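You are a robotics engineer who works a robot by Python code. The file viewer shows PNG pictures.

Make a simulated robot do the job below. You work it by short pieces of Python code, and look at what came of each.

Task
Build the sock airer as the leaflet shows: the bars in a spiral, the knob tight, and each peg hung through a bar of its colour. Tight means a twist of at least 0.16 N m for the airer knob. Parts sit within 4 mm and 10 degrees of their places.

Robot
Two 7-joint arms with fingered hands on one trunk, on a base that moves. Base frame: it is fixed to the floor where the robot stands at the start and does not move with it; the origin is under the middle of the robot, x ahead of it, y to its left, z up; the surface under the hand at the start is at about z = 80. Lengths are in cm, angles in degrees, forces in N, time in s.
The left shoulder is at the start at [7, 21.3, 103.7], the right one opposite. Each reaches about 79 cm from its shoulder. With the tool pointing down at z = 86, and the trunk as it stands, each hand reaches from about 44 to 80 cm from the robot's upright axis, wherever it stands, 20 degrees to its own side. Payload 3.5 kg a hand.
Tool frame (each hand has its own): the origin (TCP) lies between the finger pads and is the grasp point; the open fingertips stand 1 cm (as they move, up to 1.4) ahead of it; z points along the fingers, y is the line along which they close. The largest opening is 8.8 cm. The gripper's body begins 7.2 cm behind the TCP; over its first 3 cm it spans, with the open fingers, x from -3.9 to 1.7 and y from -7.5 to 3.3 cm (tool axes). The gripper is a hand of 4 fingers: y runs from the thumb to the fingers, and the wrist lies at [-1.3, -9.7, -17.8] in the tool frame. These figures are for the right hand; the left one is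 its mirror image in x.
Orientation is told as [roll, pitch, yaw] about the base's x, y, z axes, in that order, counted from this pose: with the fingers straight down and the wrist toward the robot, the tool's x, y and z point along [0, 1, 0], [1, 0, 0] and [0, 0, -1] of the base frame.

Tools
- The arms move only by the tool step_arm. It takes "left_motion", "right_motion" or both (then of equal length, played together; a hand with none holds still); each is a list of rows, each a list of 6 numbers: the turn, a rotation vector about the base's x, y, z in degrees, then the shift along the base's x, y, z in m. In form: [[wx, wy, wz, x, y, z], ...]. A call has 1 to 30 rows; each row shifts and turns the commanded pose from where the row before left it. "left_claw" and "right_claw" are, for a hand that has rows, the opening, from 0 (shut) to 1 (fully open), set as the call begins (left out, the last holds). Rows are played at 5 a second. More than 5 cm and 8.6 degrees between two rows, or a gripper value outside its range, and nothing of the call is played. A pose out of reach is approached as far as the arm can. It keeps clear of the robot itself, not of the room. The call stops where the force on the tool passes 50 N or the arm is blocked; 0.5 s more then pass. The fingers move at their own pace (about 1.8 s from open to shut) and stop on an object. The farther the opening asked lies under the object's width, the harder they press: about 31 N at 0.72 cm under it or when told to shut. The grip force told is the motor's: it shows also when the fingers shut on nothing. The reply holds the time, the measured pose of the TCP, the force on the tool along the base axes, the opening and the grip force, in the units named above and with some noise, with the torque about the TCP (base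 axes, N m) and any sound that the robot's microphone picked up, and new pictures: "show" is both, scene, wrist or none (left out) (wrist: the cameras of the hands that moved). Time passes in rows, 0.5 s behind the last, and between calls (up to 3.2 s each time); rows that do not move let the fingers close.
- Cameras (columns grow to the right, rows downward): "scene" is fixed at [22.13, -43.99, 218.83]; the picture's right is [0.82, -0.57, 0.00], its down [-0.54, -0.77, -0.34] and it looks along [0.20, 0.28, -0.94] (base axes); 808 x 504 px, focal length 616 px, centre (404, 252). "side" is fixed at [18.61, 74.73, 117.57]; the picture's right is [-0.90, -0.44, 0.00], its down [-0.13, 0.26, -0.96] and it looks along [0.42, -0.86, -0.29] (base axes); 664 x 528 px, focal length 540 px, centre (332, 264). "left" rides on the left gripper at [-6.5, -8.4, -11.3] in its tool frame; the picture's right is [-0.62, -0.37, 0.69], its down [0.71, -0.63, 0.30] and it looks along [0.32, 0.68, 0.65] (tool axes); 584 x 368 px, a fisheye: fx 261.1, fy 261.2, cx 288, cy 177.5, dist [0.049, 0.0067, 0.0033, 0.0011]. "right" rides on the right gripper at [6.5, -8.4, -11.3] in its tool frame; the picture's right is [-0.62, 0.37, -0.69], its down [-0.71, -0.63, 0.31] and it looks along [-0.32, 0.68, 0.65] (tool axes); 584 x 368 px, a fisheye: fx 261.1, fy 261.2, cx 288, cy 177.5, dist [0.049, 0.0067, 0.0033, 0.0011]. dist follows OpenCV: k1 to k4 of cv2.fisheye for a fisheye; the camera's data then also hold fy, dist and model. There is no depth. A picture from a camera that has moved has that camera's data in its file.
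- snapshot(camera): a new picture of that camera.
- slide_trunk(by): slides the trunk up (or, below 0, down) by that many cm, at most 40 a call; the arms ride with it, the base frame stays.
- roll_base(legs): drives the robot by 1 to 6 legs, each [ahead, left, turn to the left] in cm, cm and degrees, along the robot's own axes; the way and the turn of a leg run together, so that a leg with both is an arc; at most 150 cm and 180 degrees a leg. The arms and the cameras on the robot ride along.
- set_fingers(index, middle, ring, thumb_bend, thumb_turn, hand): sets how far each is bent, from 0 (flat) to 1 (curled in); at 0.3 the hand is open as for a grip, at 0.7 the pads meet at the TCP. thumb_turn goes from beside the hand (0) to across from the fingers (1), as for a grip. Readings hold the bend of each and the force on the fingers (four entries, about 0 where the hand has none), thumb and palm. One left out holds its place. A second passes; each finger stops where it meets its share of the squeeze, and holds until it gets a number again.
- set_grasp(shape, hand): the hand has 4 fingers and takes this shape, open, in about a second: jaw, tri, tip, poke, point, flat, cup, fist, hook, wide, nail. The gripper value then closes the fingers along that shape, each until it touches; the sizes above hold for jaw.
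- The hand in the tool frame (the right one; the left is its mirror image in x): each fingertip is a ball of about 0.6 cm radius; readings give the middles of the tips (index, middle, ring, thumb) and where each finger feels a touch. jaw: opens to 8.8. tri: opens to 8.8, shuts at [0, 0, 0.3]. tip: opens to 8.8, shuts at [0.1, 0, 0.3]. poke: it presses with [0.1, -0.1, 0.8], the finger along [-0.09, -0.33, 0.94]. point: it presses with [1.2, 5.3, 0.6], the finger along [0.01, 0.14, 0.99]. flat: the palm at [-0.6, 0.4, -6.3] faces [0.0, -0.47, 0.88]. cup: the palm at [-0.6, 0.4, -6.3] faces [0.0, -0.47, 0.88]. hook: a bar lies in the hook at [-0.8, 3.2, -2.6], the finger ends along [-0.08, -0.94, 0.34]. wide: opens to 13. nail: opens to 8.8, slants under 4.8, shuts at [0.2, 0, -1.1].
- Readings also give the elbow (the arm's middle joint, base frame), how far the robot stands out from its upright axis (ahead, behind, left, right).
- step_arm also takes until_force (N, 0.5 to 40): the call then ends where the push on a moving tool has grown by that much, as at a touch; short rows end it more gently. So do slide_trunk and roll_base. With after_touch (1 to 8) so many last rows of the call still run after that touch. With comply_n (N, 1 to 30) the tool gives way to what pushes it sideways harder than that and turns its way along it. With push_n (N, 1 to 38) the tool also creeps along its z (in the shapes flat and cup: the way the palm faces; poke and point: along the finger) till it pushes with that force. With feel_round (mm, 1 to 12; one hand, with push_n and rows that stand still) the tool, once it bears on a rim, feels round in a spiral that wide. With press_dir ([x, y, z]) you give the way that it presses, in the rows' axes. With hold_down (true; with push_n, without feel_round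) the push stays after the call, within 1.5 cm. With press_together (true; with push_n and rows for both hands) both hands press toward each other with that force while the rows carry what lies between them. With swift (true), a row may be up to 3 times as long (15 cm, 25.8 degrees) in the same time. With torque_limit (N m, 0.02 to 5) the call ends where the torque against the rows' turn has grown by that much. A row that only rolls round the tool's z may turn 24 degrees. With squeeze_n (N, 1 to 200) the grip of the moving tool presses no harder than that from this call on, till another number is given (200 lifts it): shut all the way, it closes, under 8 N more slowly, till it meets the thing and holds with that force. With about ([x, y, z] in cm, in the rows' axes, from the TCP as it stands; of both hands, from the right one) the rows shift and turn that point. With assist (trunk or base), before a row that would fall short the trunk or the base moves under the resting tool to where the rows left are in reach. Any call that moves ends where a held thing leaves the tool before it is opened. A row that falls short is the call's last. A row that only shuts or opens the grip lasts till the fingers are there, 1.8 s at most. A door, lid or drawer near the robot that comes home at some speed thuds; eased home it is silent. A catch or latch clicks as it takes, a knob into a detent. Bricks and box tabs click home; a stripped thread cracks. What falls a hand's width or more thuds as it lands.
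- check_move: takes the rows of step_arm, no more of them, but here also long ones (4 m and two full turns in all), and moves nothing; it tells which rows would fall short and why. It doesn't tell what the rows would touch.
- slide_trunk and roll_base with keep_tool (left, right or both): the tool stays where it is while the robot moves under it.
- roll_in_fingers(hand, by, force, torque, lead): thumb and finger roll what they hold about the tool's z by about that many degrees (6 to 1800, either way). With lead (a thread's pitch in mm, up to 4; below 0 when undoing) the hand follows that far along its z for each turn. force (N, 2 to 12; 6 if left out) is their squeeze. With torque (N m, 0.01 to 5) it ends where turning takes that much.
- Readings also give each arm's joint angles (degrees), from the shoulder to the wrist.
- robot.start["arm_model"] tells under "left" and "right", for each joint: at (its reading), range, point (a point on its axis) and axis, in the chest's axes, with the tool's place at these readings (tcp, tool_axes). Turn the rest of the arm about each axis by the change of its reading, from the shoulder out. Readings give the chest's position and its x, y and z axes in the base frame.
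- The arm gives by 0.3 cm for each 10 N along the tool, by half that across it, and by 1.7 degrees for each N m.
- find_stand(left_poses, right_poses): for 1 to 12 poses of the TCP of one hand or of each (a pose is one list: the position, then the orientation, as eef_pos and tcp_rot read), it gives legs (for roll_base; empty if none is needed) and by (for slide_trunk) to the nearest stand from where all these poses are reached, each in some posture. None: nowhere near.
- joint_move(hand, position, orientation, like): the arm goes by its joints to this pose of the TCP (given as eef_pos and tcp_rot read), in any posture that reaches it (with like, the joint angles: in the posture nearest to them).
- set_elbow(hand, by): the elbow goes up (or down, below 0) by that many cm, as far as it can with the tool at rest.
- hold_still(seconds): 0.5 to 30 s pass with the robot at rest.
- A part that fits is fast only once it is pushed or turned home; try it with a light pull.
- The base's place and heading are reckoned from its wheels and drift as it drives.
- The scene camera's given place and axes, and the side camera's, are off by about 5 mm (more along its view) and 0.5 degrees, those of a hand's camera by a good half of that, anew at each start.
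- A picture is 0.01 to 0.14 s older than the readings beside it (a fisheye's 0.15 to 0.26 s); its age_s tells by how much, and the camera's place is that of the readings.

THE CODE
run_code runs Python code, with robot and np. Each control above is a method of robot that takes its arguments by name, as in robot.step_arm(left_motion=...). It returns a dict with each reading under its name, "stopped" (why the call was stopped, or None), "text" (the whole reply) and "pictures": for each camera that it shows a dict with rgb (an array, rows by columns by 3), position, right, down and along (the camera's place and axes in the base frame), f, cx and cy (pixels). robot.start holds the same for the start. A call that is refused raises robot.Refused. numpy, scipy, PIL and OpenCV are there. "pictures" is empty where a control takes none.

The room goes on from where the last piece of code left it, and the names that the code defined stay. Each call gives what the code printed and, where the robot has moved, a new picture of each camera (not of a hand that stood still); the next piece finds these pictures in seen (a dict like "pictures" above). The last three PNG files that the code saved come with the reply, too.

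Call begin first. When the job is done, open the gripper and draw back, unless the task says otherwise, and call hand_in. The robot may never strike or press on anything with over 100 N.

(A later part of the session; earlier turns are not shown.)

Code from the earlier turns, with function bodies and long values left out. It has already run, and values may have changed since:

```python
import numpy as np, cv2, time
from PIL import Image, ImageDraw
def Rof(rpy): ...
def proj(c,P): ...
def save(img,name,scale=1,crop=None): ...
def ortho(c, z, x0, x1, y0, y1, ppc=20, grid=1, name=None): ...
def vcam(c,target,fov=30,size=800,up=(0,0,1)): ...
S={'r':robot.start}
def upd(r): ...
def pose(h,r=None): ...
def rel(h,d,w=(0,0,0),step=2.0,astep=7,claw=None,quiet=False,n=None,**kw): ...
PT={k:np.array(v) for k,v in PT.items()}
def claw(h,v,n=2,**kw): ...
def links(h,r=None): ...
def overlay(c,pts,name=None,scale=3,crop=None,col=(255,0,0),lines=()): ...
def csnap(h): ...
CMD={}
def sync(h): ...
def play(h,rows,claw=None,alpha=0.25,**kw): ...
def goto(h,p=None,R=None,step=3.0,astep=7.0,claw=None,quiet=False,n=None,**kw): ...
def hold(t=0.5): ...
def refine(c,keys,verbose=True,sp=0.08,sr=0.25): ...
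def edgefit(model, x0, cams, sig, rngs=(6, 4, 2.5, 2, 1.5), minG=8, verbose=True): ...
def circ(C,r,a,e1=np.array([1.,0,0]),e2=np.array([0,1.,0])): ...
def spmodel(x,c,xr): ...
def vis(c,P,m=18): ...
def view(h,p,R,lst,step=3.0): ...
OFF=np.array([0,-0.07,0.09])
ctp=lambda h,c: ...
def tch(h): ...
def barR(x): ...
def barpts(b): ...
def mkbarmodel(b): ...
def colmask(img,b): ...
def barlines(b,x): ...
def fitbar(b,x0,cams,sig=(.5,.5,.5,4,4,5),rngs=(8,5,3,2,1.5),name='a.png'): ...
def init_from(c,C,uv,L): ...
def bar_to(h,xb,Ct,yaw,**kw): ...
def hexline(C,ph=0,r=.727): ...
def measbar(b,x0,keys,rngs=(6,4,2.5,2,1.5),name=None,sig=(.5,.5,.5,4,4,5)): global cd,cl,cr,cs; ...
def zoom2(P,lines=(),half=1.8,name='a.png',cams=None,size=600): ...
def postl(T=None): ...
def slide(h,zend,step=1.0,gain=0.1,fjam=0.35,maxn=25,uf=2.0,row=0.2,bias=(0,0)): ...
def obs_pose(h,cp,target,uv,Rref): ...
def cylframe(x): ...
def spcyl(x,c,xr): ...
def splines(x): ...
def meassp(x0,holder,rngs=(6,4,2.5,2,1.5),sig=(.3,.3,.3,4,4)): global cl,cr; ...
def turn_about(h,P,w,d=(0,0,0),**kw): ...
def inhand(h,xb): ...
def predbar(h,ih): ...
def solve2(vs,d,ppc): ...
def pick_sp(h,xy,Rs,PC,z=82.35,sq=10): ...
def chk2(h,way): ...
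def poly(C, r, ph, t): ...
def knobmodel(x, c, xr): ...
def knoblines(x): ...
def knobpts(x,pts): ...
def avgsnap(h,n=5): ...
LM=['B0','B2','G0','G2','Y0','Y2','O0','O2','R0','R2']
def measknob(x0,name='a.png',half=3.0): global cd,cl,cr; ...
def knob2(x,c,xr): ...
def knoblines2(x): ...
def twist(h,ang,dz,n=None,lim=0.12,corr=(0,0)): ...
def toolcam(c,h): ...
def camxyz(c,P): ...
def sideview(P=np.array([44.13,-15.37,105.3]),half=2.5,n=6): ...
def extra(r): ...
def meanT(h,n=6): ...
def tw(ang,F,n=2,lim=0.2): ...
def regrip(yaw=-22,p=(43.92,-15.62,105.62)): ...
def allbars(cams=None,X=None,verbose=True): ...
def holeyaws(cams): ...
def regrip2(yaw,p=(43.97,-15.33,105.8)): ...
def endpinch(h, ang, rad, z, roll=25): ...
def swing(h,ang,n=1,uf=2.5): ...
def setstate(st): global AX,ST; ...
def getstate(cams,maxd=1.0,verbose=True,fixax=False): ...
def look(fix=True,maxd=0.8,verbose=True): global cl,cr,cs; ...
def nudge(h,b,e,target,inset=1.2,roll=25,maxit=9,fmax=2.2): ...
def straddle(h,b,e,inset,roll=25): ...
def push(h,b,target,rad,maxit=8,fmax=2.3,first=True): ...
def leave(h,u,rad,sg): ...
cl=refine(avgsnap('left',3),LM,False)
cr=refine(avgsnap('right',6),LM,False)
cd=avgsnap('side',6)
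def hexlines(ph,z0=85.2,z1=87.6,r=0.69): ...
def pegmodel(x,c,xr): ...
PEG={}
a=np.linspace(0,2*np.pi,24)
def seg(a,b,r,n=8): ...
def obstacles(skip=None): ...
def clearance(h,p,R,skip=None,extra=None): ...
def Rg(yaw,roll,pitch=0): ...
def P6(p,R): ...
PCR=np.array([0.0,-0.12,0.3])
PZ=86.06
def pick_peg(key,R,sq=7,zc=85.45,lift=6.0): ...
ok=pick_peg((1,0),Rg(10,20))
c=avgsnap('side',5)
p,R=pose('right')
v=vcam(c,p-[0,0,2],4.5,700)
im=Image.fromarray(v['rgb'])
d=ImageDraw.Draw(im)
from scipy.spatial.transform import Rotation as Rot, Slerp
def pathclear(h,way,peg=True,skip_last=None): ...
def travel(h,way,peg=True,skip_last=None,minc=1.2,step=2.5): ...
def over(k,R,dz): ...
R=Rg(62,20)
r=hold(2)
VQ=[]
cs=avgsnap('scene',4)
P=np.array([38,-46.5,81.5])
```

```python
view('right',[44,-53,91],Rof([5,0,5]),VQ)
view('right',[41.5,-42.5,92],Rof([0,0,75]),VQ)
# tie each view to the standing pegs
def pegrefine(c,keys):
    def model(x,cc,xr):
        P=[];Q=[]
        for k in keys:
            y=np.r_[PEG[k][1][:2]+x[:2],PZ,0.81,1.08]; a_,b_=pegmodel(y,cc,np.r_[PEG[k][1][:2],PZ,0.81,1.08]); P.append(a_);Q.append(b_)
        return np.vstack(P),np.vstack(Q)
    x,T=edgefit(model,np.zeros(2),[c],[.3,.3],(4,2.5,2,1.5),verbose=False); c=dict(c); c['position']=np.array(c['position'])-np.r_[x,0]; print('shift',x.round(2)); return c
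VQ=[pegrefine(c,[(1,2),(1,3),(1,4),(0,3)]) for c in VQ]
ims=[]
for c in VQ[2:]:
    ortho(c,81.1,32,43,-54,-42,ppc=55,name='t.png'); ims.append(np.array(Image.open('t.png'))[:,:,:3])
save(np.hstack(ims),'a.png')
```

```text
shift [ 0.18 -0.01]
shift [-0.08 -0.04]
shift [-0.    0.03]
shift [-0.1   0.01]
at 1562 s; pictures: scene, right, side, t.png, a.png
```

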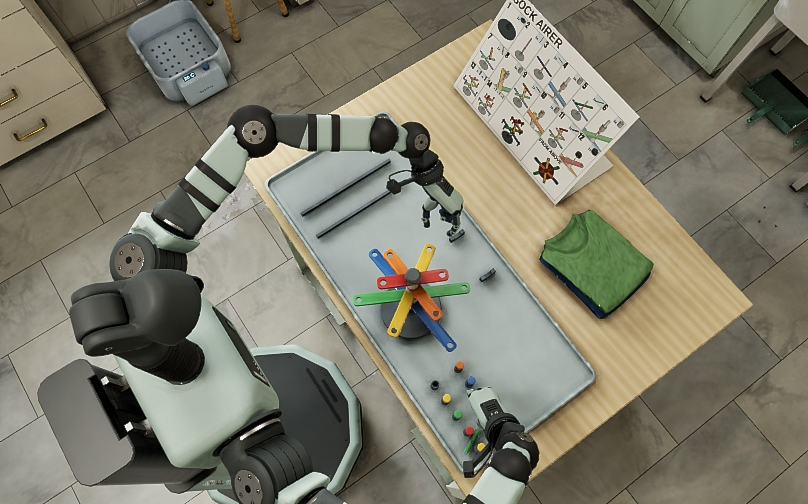

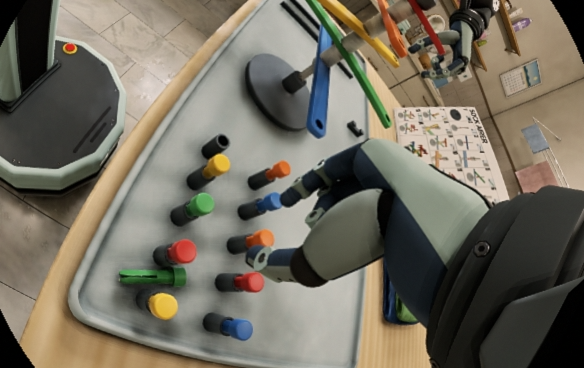

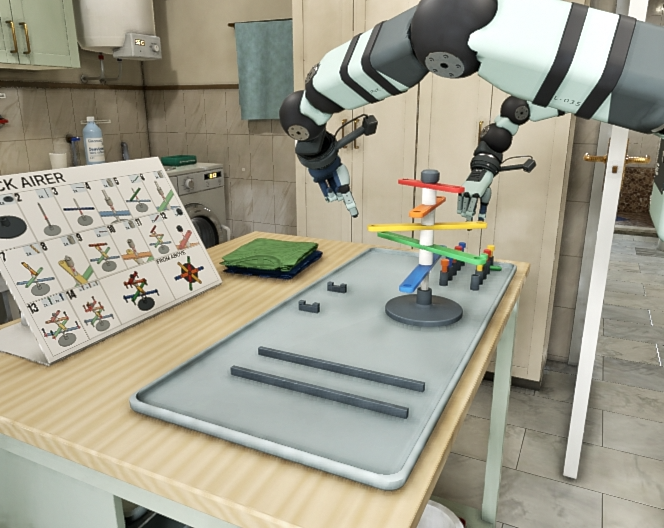

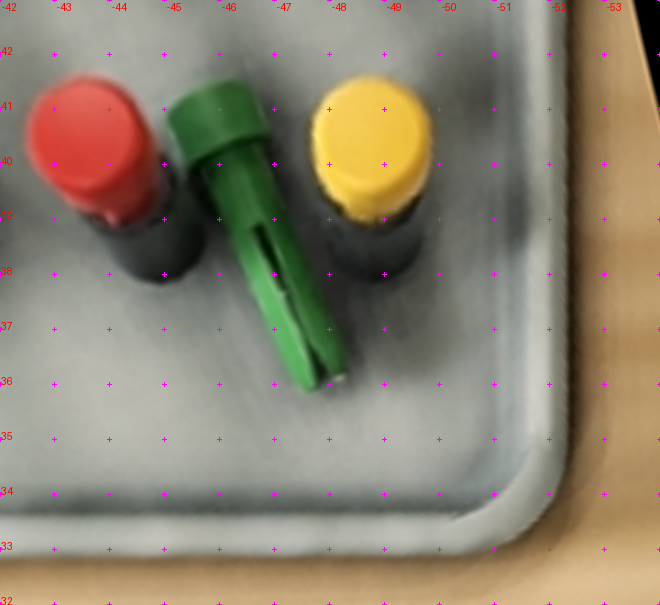

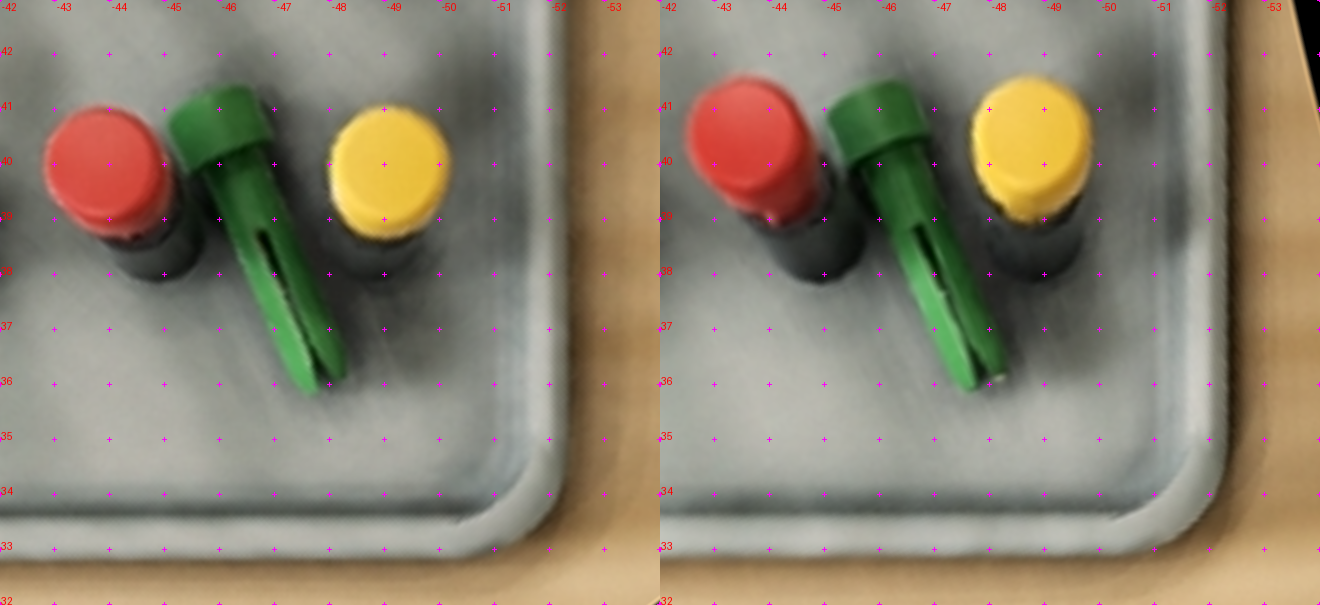

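```python
goto('right',[50,-42,100],Rof([0,0,30]),quiet=True)
goto('right',[60,-30,100],Rof([0,0,20]),quiet=True)
r=robot.set_grasp(shape='nail',hand='right'); upd(r)
ims=[]
for v in (0.25,0.125):
    claw('right',v,n=5); r=hold(.8); print(v,r['right_fingertips'],r['right_finger_gap'],r['right_bend'])
    p,R=pose('right'); c=avgsnap('left',3); vv=vcam(c,p+[0,0,3],np.degrees(14/np.linalg.norm(c['position']-p)),700)
    L=[np.array([p+OFF+R@[0,y,z] for y in (-5,0,5)]) for z in (0,-2,-4,-6)]+[np.array([p+OFF+R@[0,y,z] for z in (0,-3,-6)]) for y in (-4,-2,0,2,4)]
    ims.append(overlay(vv,[],None,1,lines=L))
save(np.hstack(ims),'a.png')
for yaw,roll in ((-85,0),(-85,15),(95,-20),(95,0)):
    R=Rg(yaw,roll); print(yaw,roll,chk2('right',[(np.array([45,-46,98.]),Rg(yaw/2,roll)),(np.array([37,-47.5,92.]),R),(np.array([36.9,-47.5,81.]),R),(np.array([35.5,-47.5,81.]),R)])[:250])
```

```text
0.25 [[0.14, 1.64, -1.08], [-0.76, -0.34, -3.89], [-2.12, -0.63, -4.58], [0.09, -1.7, -1.14]] 2.32 [0.71, 0.93, 0.95, 0.5, 1.0]
0.125 [[0.35, 1.13, -0.97], [-0.84, -0.26, -4.01], [-2.12, -0.63, -4.58], [0.27, -1.32, -1.11]] 1.01 [0.73, 0.93, 0.95, 0.5, 1.0]
-85 0 every row is in reach
-85 15 every row is in reach
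95 -20 every row is in reach
95 0 every row is in reach
at 1573 s; pictures: scene, right, side, a.png
```

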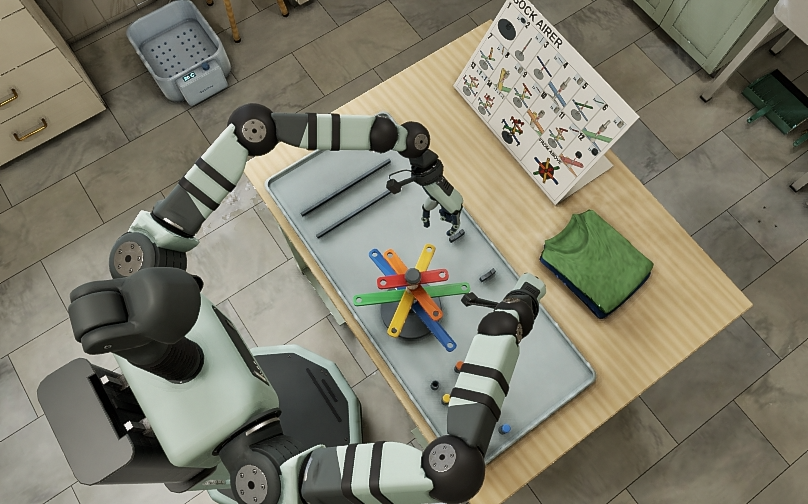

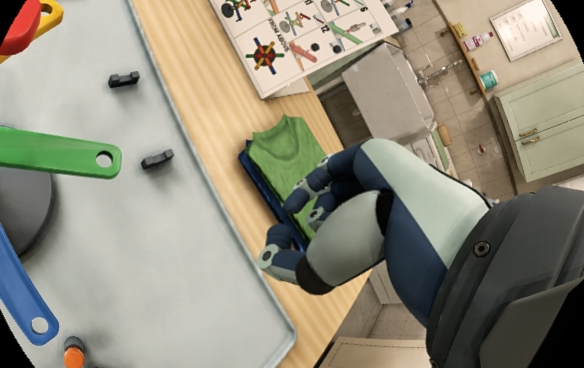

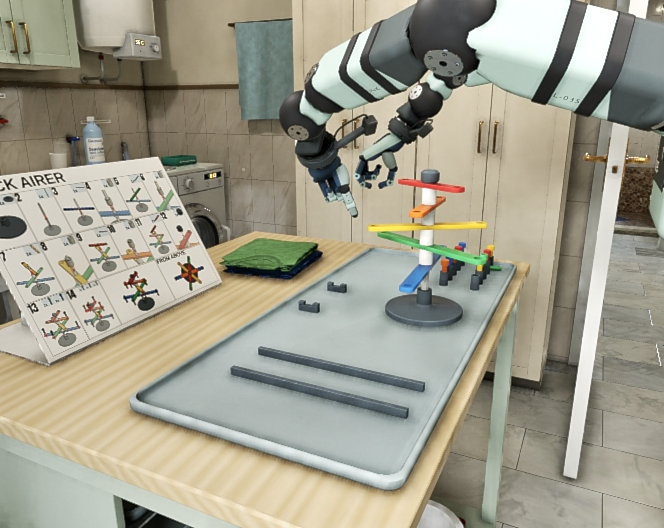

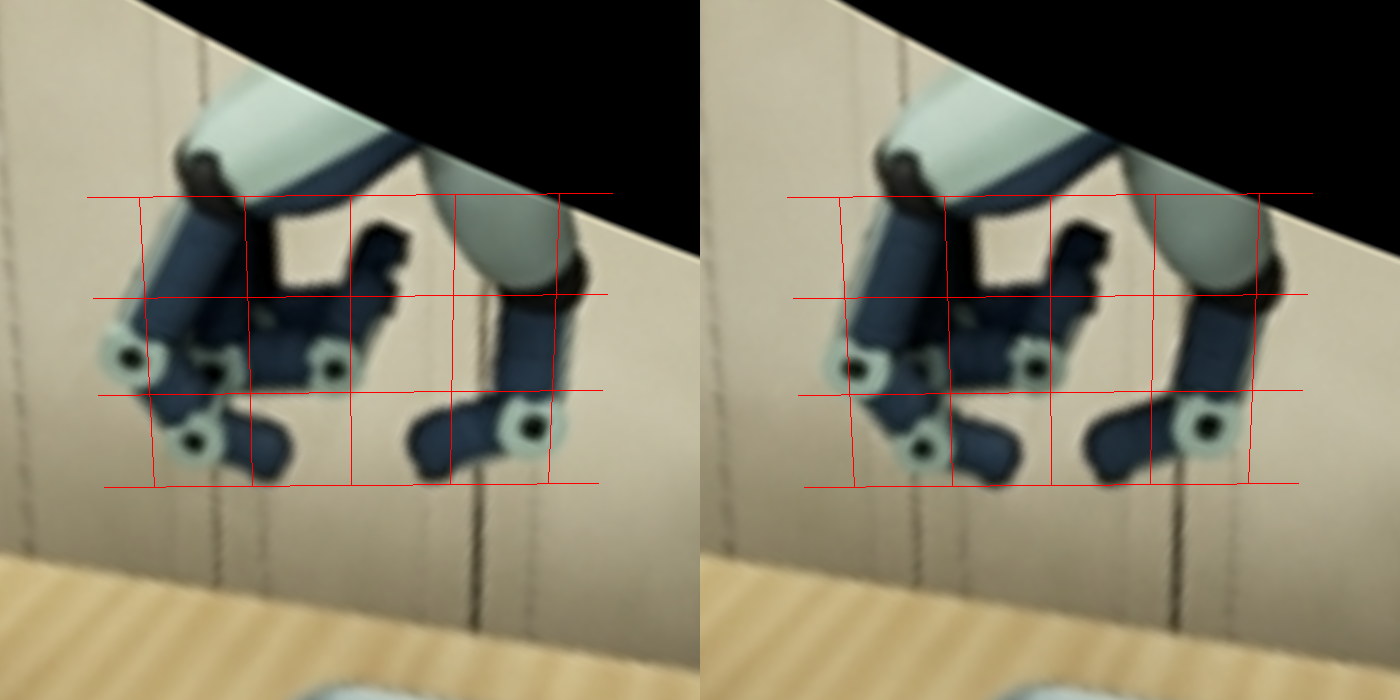

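```python
r=robot.set_grasp(shape='tip',hand='right'); upd(r); claw('right',0.215,n=7)
PTIP=np.array([35.95,-47.95,81.0]); ua=np.array([np.cos(np.radians(22.6)),np.sin(np.radians(22.6)),0])
Rd=Rg(-80,15)
def tcp_for(P,R,pc=PCR): return np.array(P,float)-OFF-R@pc
Pd=tcp_for(PTIP+0.5*ua+[0,0,0.3],Rd,np.array([0.03,-0.05,0.3]))
travel('right',[(np.array([52,-44,100.]),Rg(-10,10)),(np.array([40,-48,96.]),Rg(-70,15)),(Pd+[0,0,6.5],Rd)],peg=False)
hold(1); links('right'); tp=np.array(S['r']['right_fingertips']); print(tp,S['r']['right_eef_pos'],Pd)
c=pegrefine(avgsnap('right',3),[(1,2),(1,3),(1,4),(0,3)])
p,R=pose('right'); sh=np.array(csnap('right')['position'])-c['position']
W=[p+OFF-sh+R@tp[i] for i in (0,3)]; print('tips',np.round(W,2))
L=[np.array([w,[w[0],w[1],81.3]]) for w in W]+[circ([w[0],w[1],81.3],0.6,a) for w in W]
save(overlay(vcam(c,np.array([37.5,-47,83.]),36,800),[],None,1,lines=L),'a.png')
```

```text
clear [7.7, 13.7, 12.0] every row is in reach
right q [128.2, 32.2, 18.1, 136.5, 68.5, 28.7, 86.0] elbow [ 26.9 -47.3 129.5] j5 [ 30.  -35.2 110.9] j6 [ 28.6 -39.1 105. ] j7 [ 30.3 -42.2 100.7] tcp [ 36.  -47.7  88.1]
[[-0.05  1.52  0.27]
 [-0.74 -0.35 -3.95]
 [-2.09 -0.61 -4.73]
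 [-0.02 -1.63  0.29]] [36.37, -47.69, 88.04] [ 36.315 -47.756  81.492]
shift [ 0.06 -0.03]
tips [[ 36.59 -49.22  87.86]
 [ 36.09 -46.11  87.84]]
at 1586 s; pictures: scene, right, side, a.png
```

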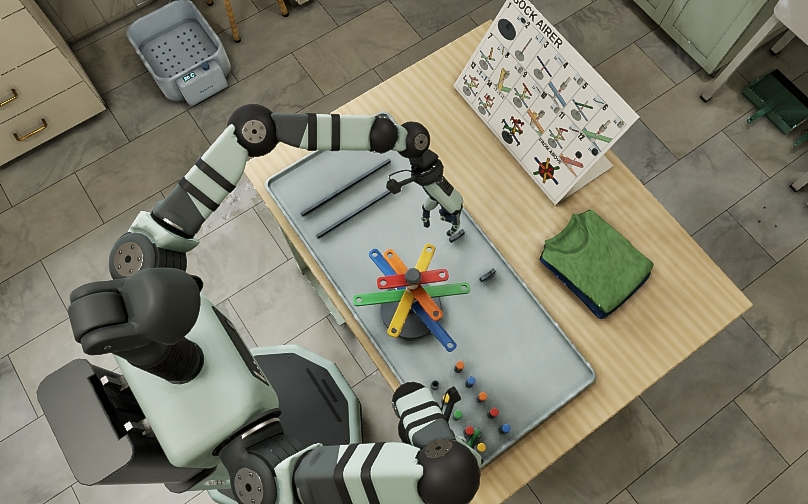

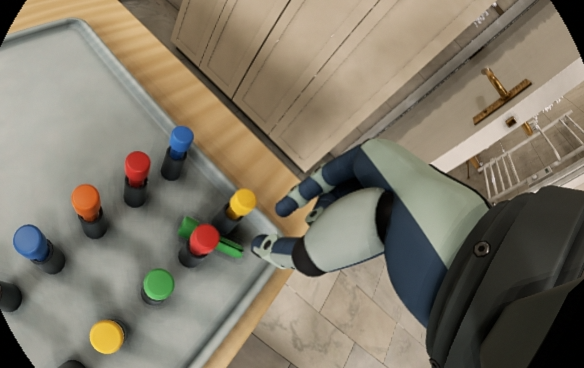

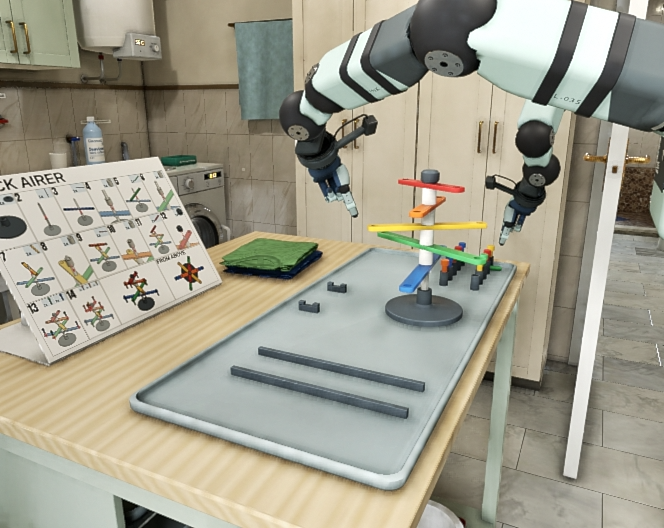

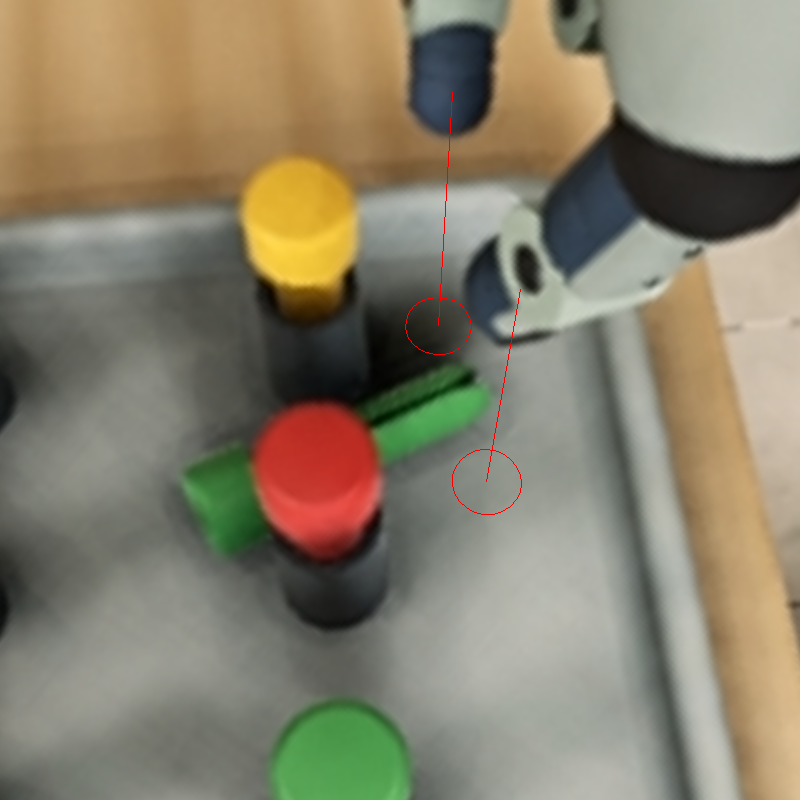

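```python
r=rel('right',[0,0,-5.8],step=0.5,until_force=2.5,alpha=0)
if not r['stopped']:
    r=rel('right',[0,0,-1.1],step=0.15,until_force=2.0,alpha=0)
    rel('right',[0,0,0.12],n=1,quiet=True,alpha=0)
    r=rel('right',0.55*ua,step=0.15,until_force=2.0,alpha=0)
hold(.8); tch('right'); print(S['r']['right_eef_pos'])
c=avgsnap('right',3)
save(vcam(c,np.array([37.5,-47.5,82.]),36,800)['rgb'],'a.png')
```

```text
right pos [36.31, -47.8, 82.47] rot [15.0, 0.0, -80.3] F [0.2, 0.8, 0.0] T [0.02, 0.02, 0.01] gap 1.71 gf 0.1 stop: None
right pos [36.39, -47.75, 81.63] rot [15.0, 0.0, -80.3] F [-0.3, -0.5, 0.7] T [0.02, 0.02, -0.02] gap 1.73 gf 0.0 stop: stopped in row 7 (right hand): the force on the tool changed by as much as was asked; the commanded pose now lies on the row's line, as far along as the tool got
right pos [36.85, -47.48, 81.83] rot [15.0, 0.0, -80.3] F [-0.6, -0.2, 0.7] T [0.02, -0.03, 0.01] gap 1.73 gf 0.0 stop: None
  ff [0.0, 0.0, 0.0, 0.1, 0.0, 0.0] tips [[-0.05, 1.52, 0.27], [-0.74, -0.35, -3.95], [-2.09, -0.61, -4.73], [-0.02, -1.63, 0.29]] touch None meanF [-0.03, 0.03, -0.23] T [-0.01, 0.01, 0.01]
[36.84, -47.48, 81.82]
at 1594 s; pictures: scene, right, side, a.png
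```

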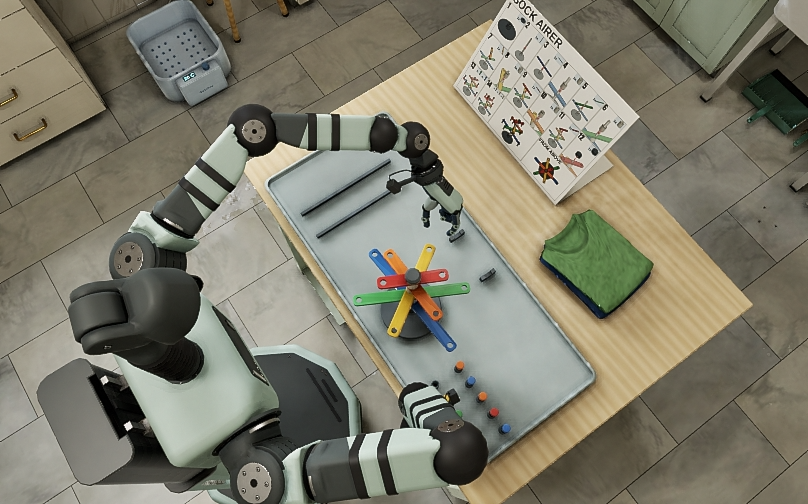

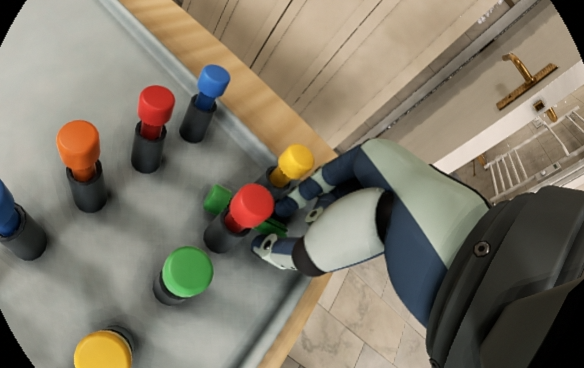

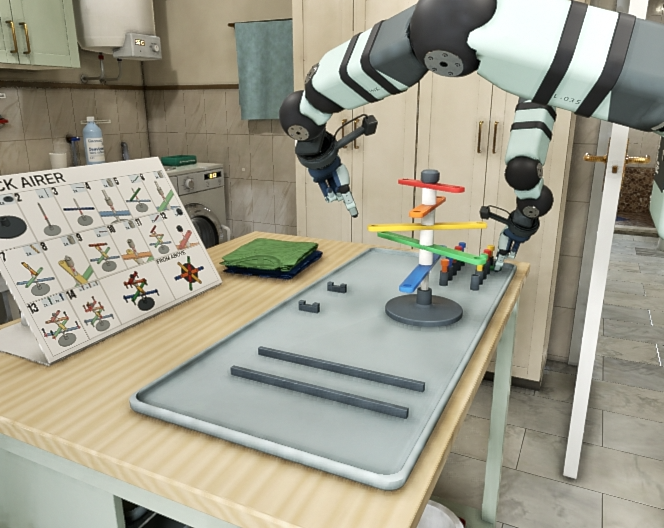

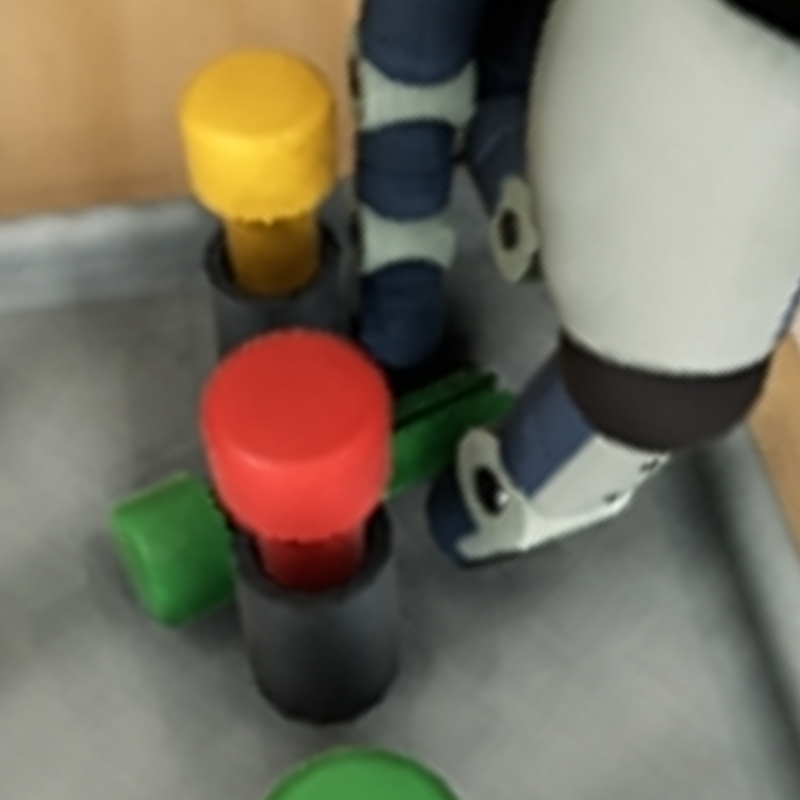

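```python
rel('right',[0,0,-0.15],n=1,quiet=True,alpha=0); r=hold(.5); print(r['right_eef_pos'],r['right_mean force'])
claw('right',0.0,n=3,squeeze_n=3.5); tch('right'); c0=csnap('right')
ff=S['r']['right_finger forces']
if min(ff[0],ff[4])>1:
    r=rel('right',-1.5*ua,step=0.3,until_force=3.5,alpha=0); tch('right')
c1=csnap('right')
claw('right',0.25,n=3); hold(.5)
rel('right',[0,0,2.5],step=0.6,quiet=True); hold(.8)
c2=avgsnap('right',2)
save(np.hstack([vcam(c,np.array([37,-47.5,82.]),36,500)['rgb'] for c in (c0,c1,c2)]),'a.png')
```

```text
[36.76, -47.47, 81.69] [-0.23, -0.18, -0.03]
  ff [4.5, 0.1, 0.0, 0.0, 5.2, 0.0] tips [[-0.02, 0.97, 0.46], [-0.71, -0.22, -4.44], [-2.11, -0.62, -5.08], [-0.06, -0.87, 0.31]] touch [[0.06, 0.64, 0.5], None, None, [-0.03, -0.52, 0.4]] meanF [-0.2, 0.03, 0.44] T [0.01, 0.0, -0.02]
right pos [35.36, -48.19, 81.84] rot [15.0, 0.0, -80.3] F [0.5, 0.8, 2.1] T [0.01, -0.01, -0.01] gap 0.0 gf 3.1 stop: None
  ff [5.2, 0.0, 0.0, 0.0, 5.4, 0.0] tips [[-0.02, 0.97, 0.46], [-0.71, -0.22, -4.44], [-2.03, -0.53, -5.22], [-0.06, -0.87, 0.31]] touch [[-0.05, 0.57, 0.5], None, None, [-0.02, -0.38, 0.51]] meanF None T [0.01, -0.01, -0.01]
at 1602 s; pictures: scene, right, side, a.png
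```

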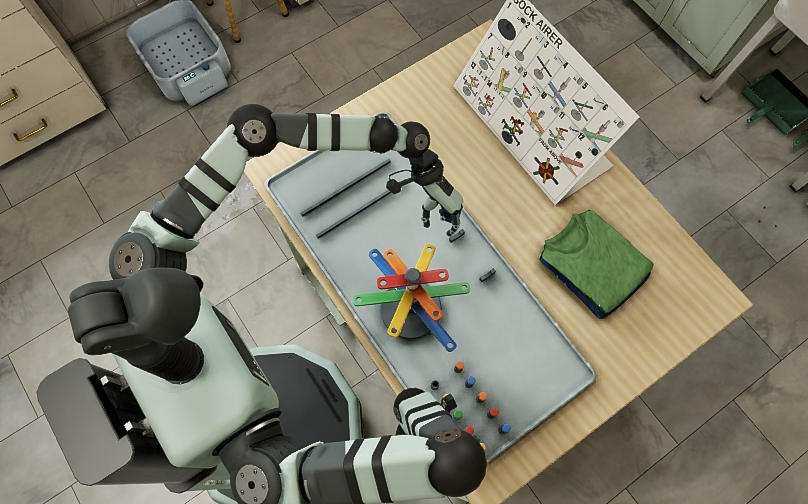

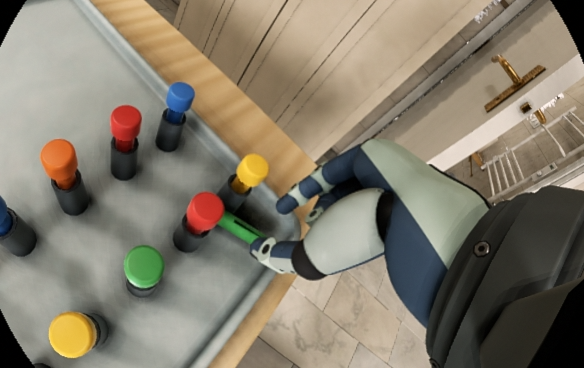

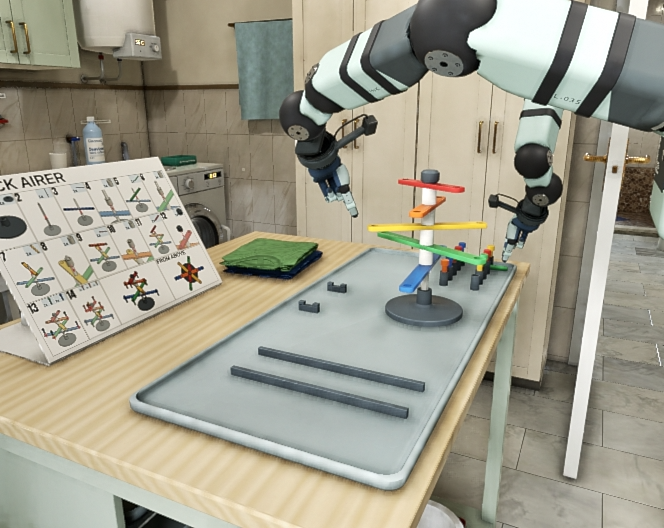

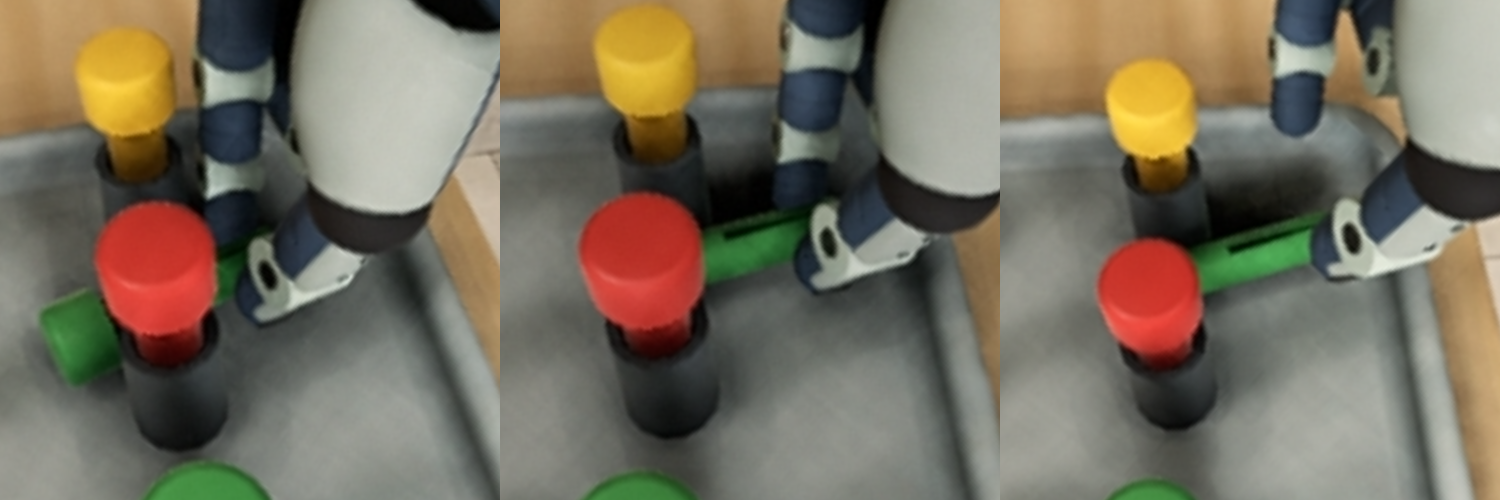

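```python
rel('right',[0,0,6],step=1.2,quiet=True)
goto('right',[38,-52,91.5],Rg(-45,10),quiet=True)
VQ=[]
view('right',[41,-54,90.5],Rg(-10,5),VQ)
VQ=[pegrefine(c,[(1,2),(1,3),(1,4),(0,3)]) for c in VQ]
ortho(VQ[0],81.1,32,43,-54,-42,ppc=65,name='a.png')
print(VQ[0]['position'])
```

```text
shift [-0.07 -0.09]
[ 33.274 -46.976 102.628]
at 1607 s; pictures: scene, right, side, a.png
```

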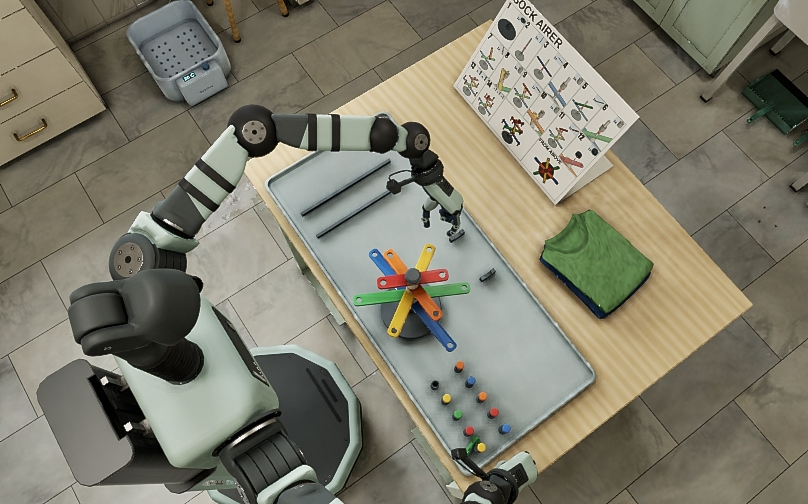

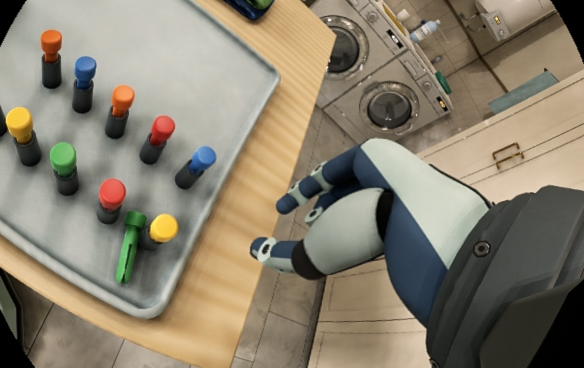

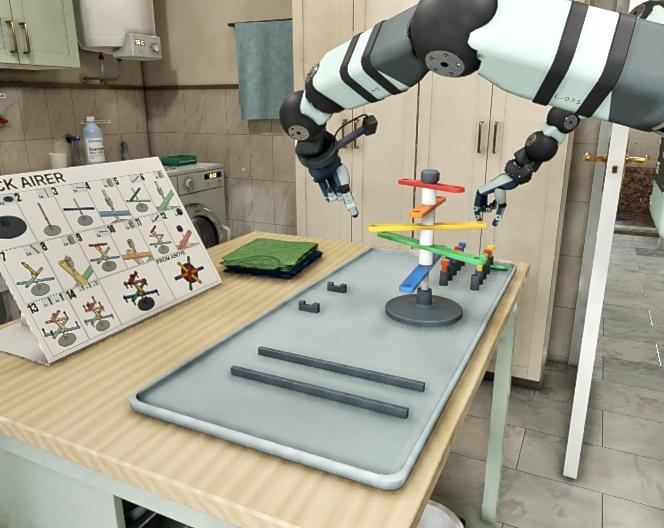

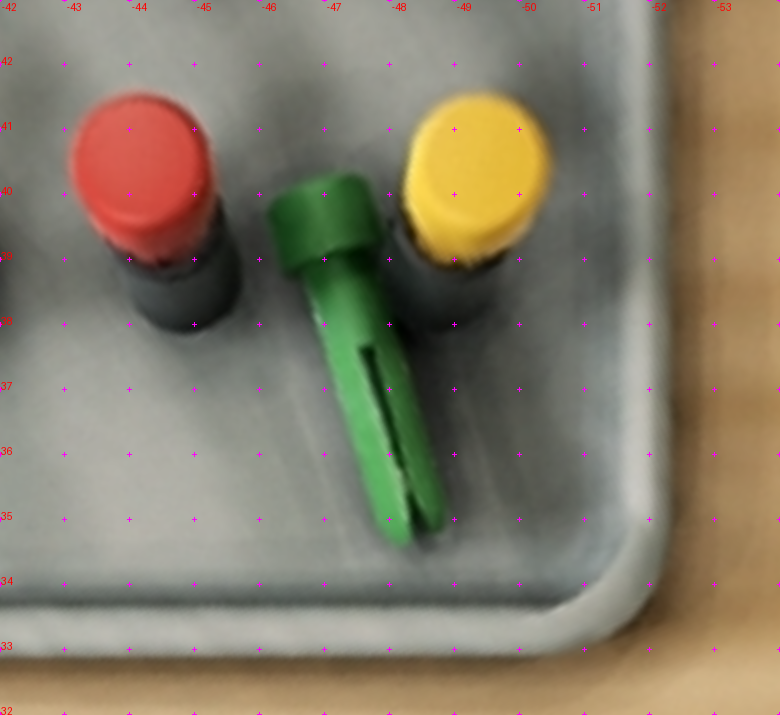

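```python
goto('right',[39,-51,92],Rg(-45,8),quiet=True)
r=robot.set_grasp(shape='nail',hand='right'); upd(r); claw('right',0.225,n=7); r=hold(.6); tp=np.array(r['right_fingertips']); print(tp,r['right_finger_gap'])
PTIP=np.array([34.68,-48.45,81.0]); ua=np.array([np.cos(np.radians(16.4)),np.sin(np.radians(16.4)),0])
Rn=Rg(-75,7); pcn=(tp[0]+tp[3])/2
Pn=tcp_for(PTIP+1.85*ua+[0,0,0.5],Rn,pcn); print(Pn)
travel('right',[(Pn+[0,0,9],Rn),(Pn+[0,0,6.0],Rn)],peg=False)
hold(1); links('right')
c0=avgsnap('right',3); c=pegrefine(c0,[(1,2),(1,3),(1,4),(0,3)])
p,R=pose('right'); sh=np.array(c0['position'])-c['position']
W=[p+OFF-sh+R@tp[i] for i in (0,3)]; print('tips',np.round(W,2),'mid',np.mean(W,0),'want',PTIP+1.85*ua)
L=[np.array([w,[w[0],w[1],81.3]]) for w in W]+[circ([w[0],w[1],81.3],0.6,a) for w in W]
save(overlay(vcam(c,np.array([37.5,-47,83.]),36,800),[],None,1,lines=L),'a.png')
```

```text
[[ 0.2   1.64 -1.04]
 [-0.74 -0.35 -3.87]
 [-2.08 -0.7  -4.67]
 [ 0.1  -1.58 -1.15]] 2.0
[ 36.432 -47.833  80.305]
clear [11.2, 10.5] every row is in reach
right q [129.3, 10.5, 0.1, 132.5, 40.8, 21.9, 77.3] elbow [ 29.7 -37.6 132.1] j5 [ 31.5 -35.3 110. ] j6 [ 30.5 -39.2 104. ] j7 [ 31.9 -42.3  99.6] tcp [ 36.3 -47.8  86.5]
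shift [ 0.05 -0.08]
tips [[ 36.94 -49.31  87.6 ]
 [ 35.99 -46.23  87.69]] mid [ 36.461 -47.767  87.645] want [ 36.455 -47.928  81.   ]
at 1617 s; pictures: scene, right, side, a.png
```

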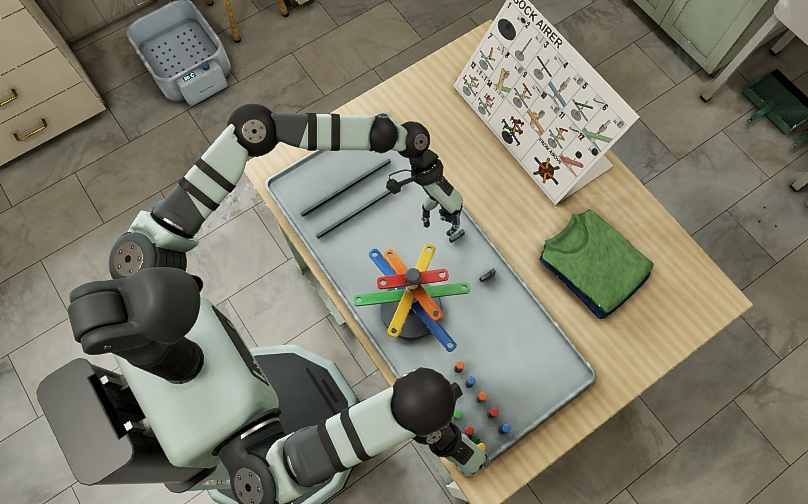

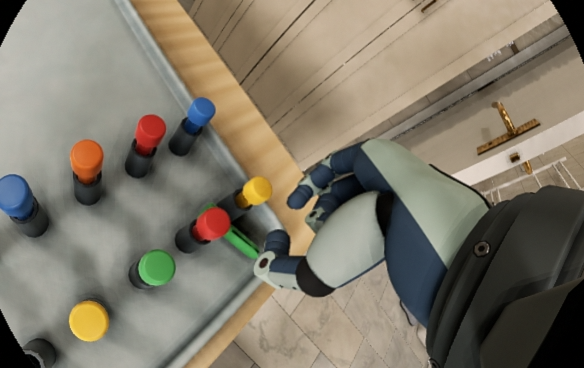

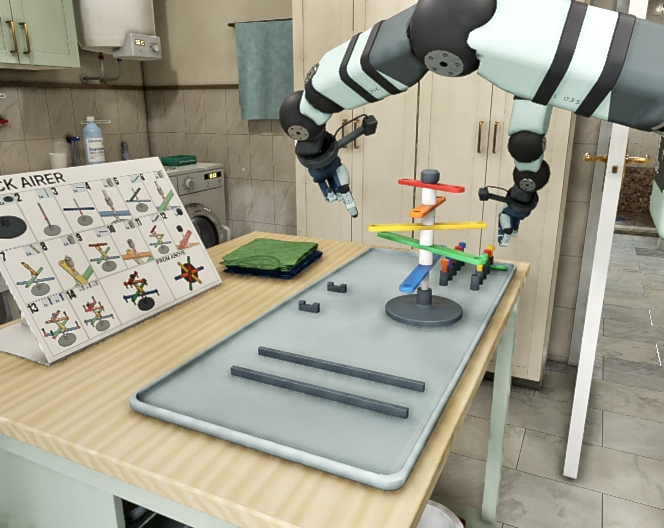

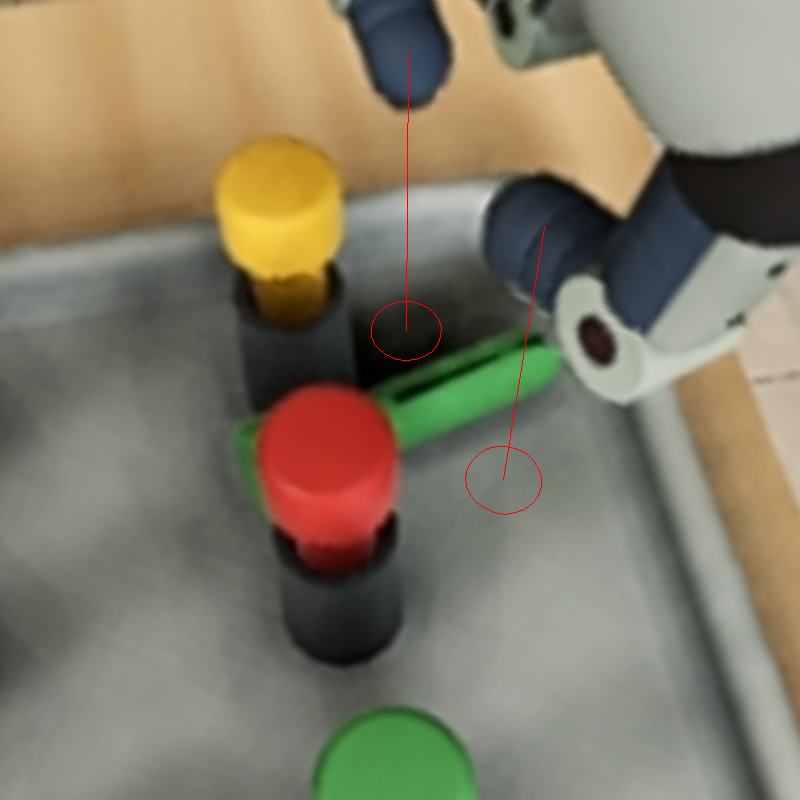

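```python
r=rel('right',[0,-0.06,-5.2],step=0.5,until_force=2.5,alpha=0)
if not r['stopped']:
    r=rel('right',[0,0,-1.3],step=0.15,until_force=2.5,alpha=0)
hold(.8); tch('right'); print(S['r']['right_eef_pos'])
c=avgsnap('right',3)
save(vcam(c,np.array([36.7,-47.9,82.]),36,800)['rgb'],'a.png')
```

```text
right pos [36.42, -47.84, 81.19] rot [6.8, -0.2, -74.8] F [-0.4, 0.1, 0.5] T [-0.01, -0.04, -0.04] gap 2.0 gf 0.1 stop: None
right pos [36.41, -47.95, 80.23] rot [6.8, -0.2, -74.8] F [0.0, -0.4, 0.8] T [-0.02, 0.01, -0.04] gap 2.0 gf 0.1 stop: stopped in row 9 (right hand): the force on the tool changed by as much as was asked; the commanded pose now lies on the row's line, as far along as the tool got
  ff [1.3, 0.0, 0.0, 0.0, 0.6, 0.0] tips [[0.17, 1.57, -1.11], [-0.74, -0.35, -3.87], [-2.08, -0.7, -4.67], [0.1, -1.58, -1.15]] touch [[0.43, 1.41, -0.43], None, None, [-0.15, -1.19, -0.46]] meanF [0.41, 0.47, 1.32] T [-0.02, 0.0, 0.01]
[36.39, -47.96, 80.22]
at 1623 s; pictures: scene, right, side, a.png
```

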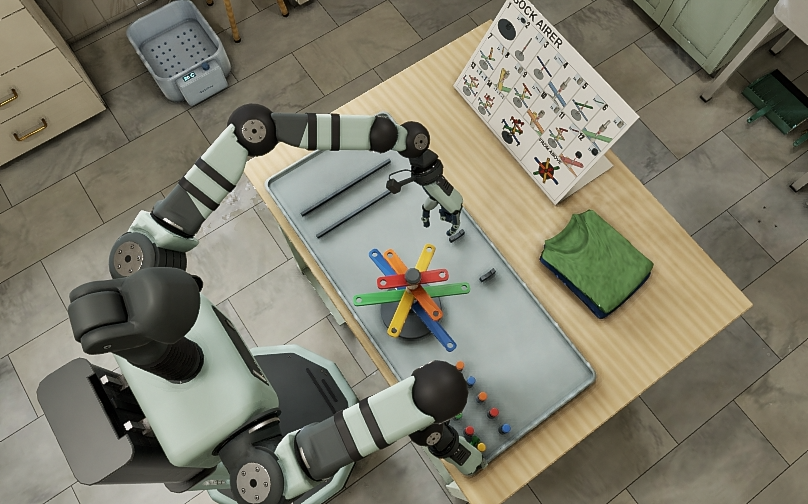

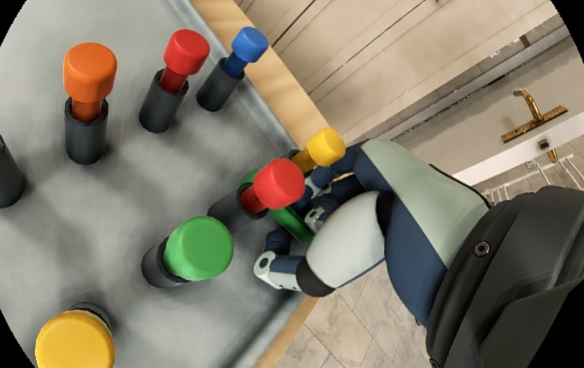

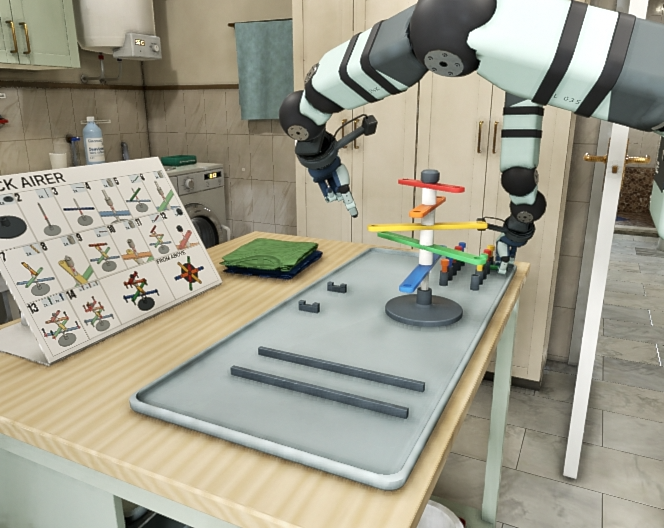

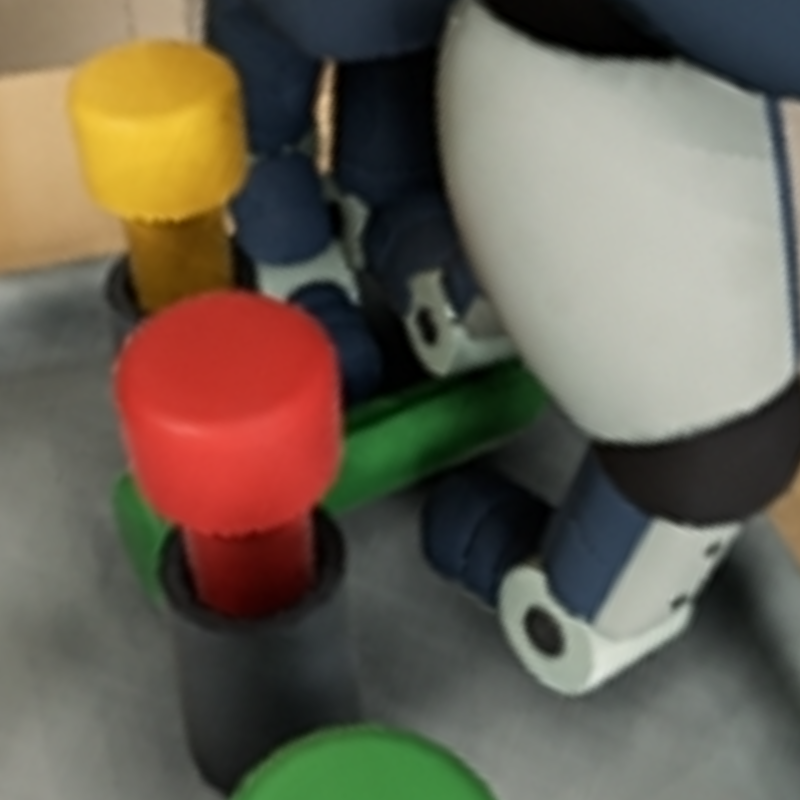

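```python
r=play('right',[[0]*6]*4,claw=0.0,alpha=0,squeeze_n=5,push_n=3); sync('right'); extra(r); tch('right'); c0=csnap('right')
rel('right',[-0.1,0.25,1.2],n=3,alpha=0); hold(.6); tch('right'); c1=csnap('right')
hold(2); tch('right'); c2=csnap('right')
sl=(slice(160,300),slice(220,360))
save(np.hstack([cv2.resize(c['rgb'][sl],(480,480),interpolation=cv2.INTER_CUBIC) for c in (c0,c1,c2)]),'a.png')
```

```text
["right joints allow a turn about the tool's z of: [170.0, -30.0]"]
  ff [5.9, 0.0, 0.1, 0.0, 5.0, 0.1] tips [[0.37, 0.85, -1.08], [-0.64, -0.33, -4.63], [-2.14, -0.55, -5.21], [0.15, -1.18, -1.26]] touch [[0.34, 0.51, -0.87], None, None, [0.23, -0.68, -1.09]] meanF [-0.35, -0.34, 2.54] T [0.0, -0.01, 0.06]
right pos [36.4, -47.7, 81.25] rot [6.7, -0.2, -74.8] F [0.9, 0.3, 0.2] T [0.02, 0.02, -0.02] gap 0.69 gf 4.6 stop: None
  ff [3.4, 0.0, 0.0, 0.1, 3.5, 0.1] tips [[0.35, 0.82, -0.98], [-0.72, -0.21, -4.93], [-2.07, -0.47, -5.38], [0.15, -1.18, -1.26]] touch [[0.3, 0.36, -1.14], None, None, [0.32, -0.67, -1.09]] meanF [0.09, -0.05, -0.45] T [0.03, 0.01, 0.03]
  ff [4.1, 0.0, 0.1, 0.1, 4.1, 0.1] tips [[0.35, 0.82, -0.98], [-0.72, -0.21, -4.93], [-2.07, -0.44, -5.49], [0.33, -1.21, -1.13]] touch [[0.27, 0.4, -1.07], None, None, [0.32, -0.63, -1.04]] meanF [0.08, 0.19, -0.16] T [0.01, 0.0, 0.02]
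at 1629 s; pictures: scene, right, side, a.png
```

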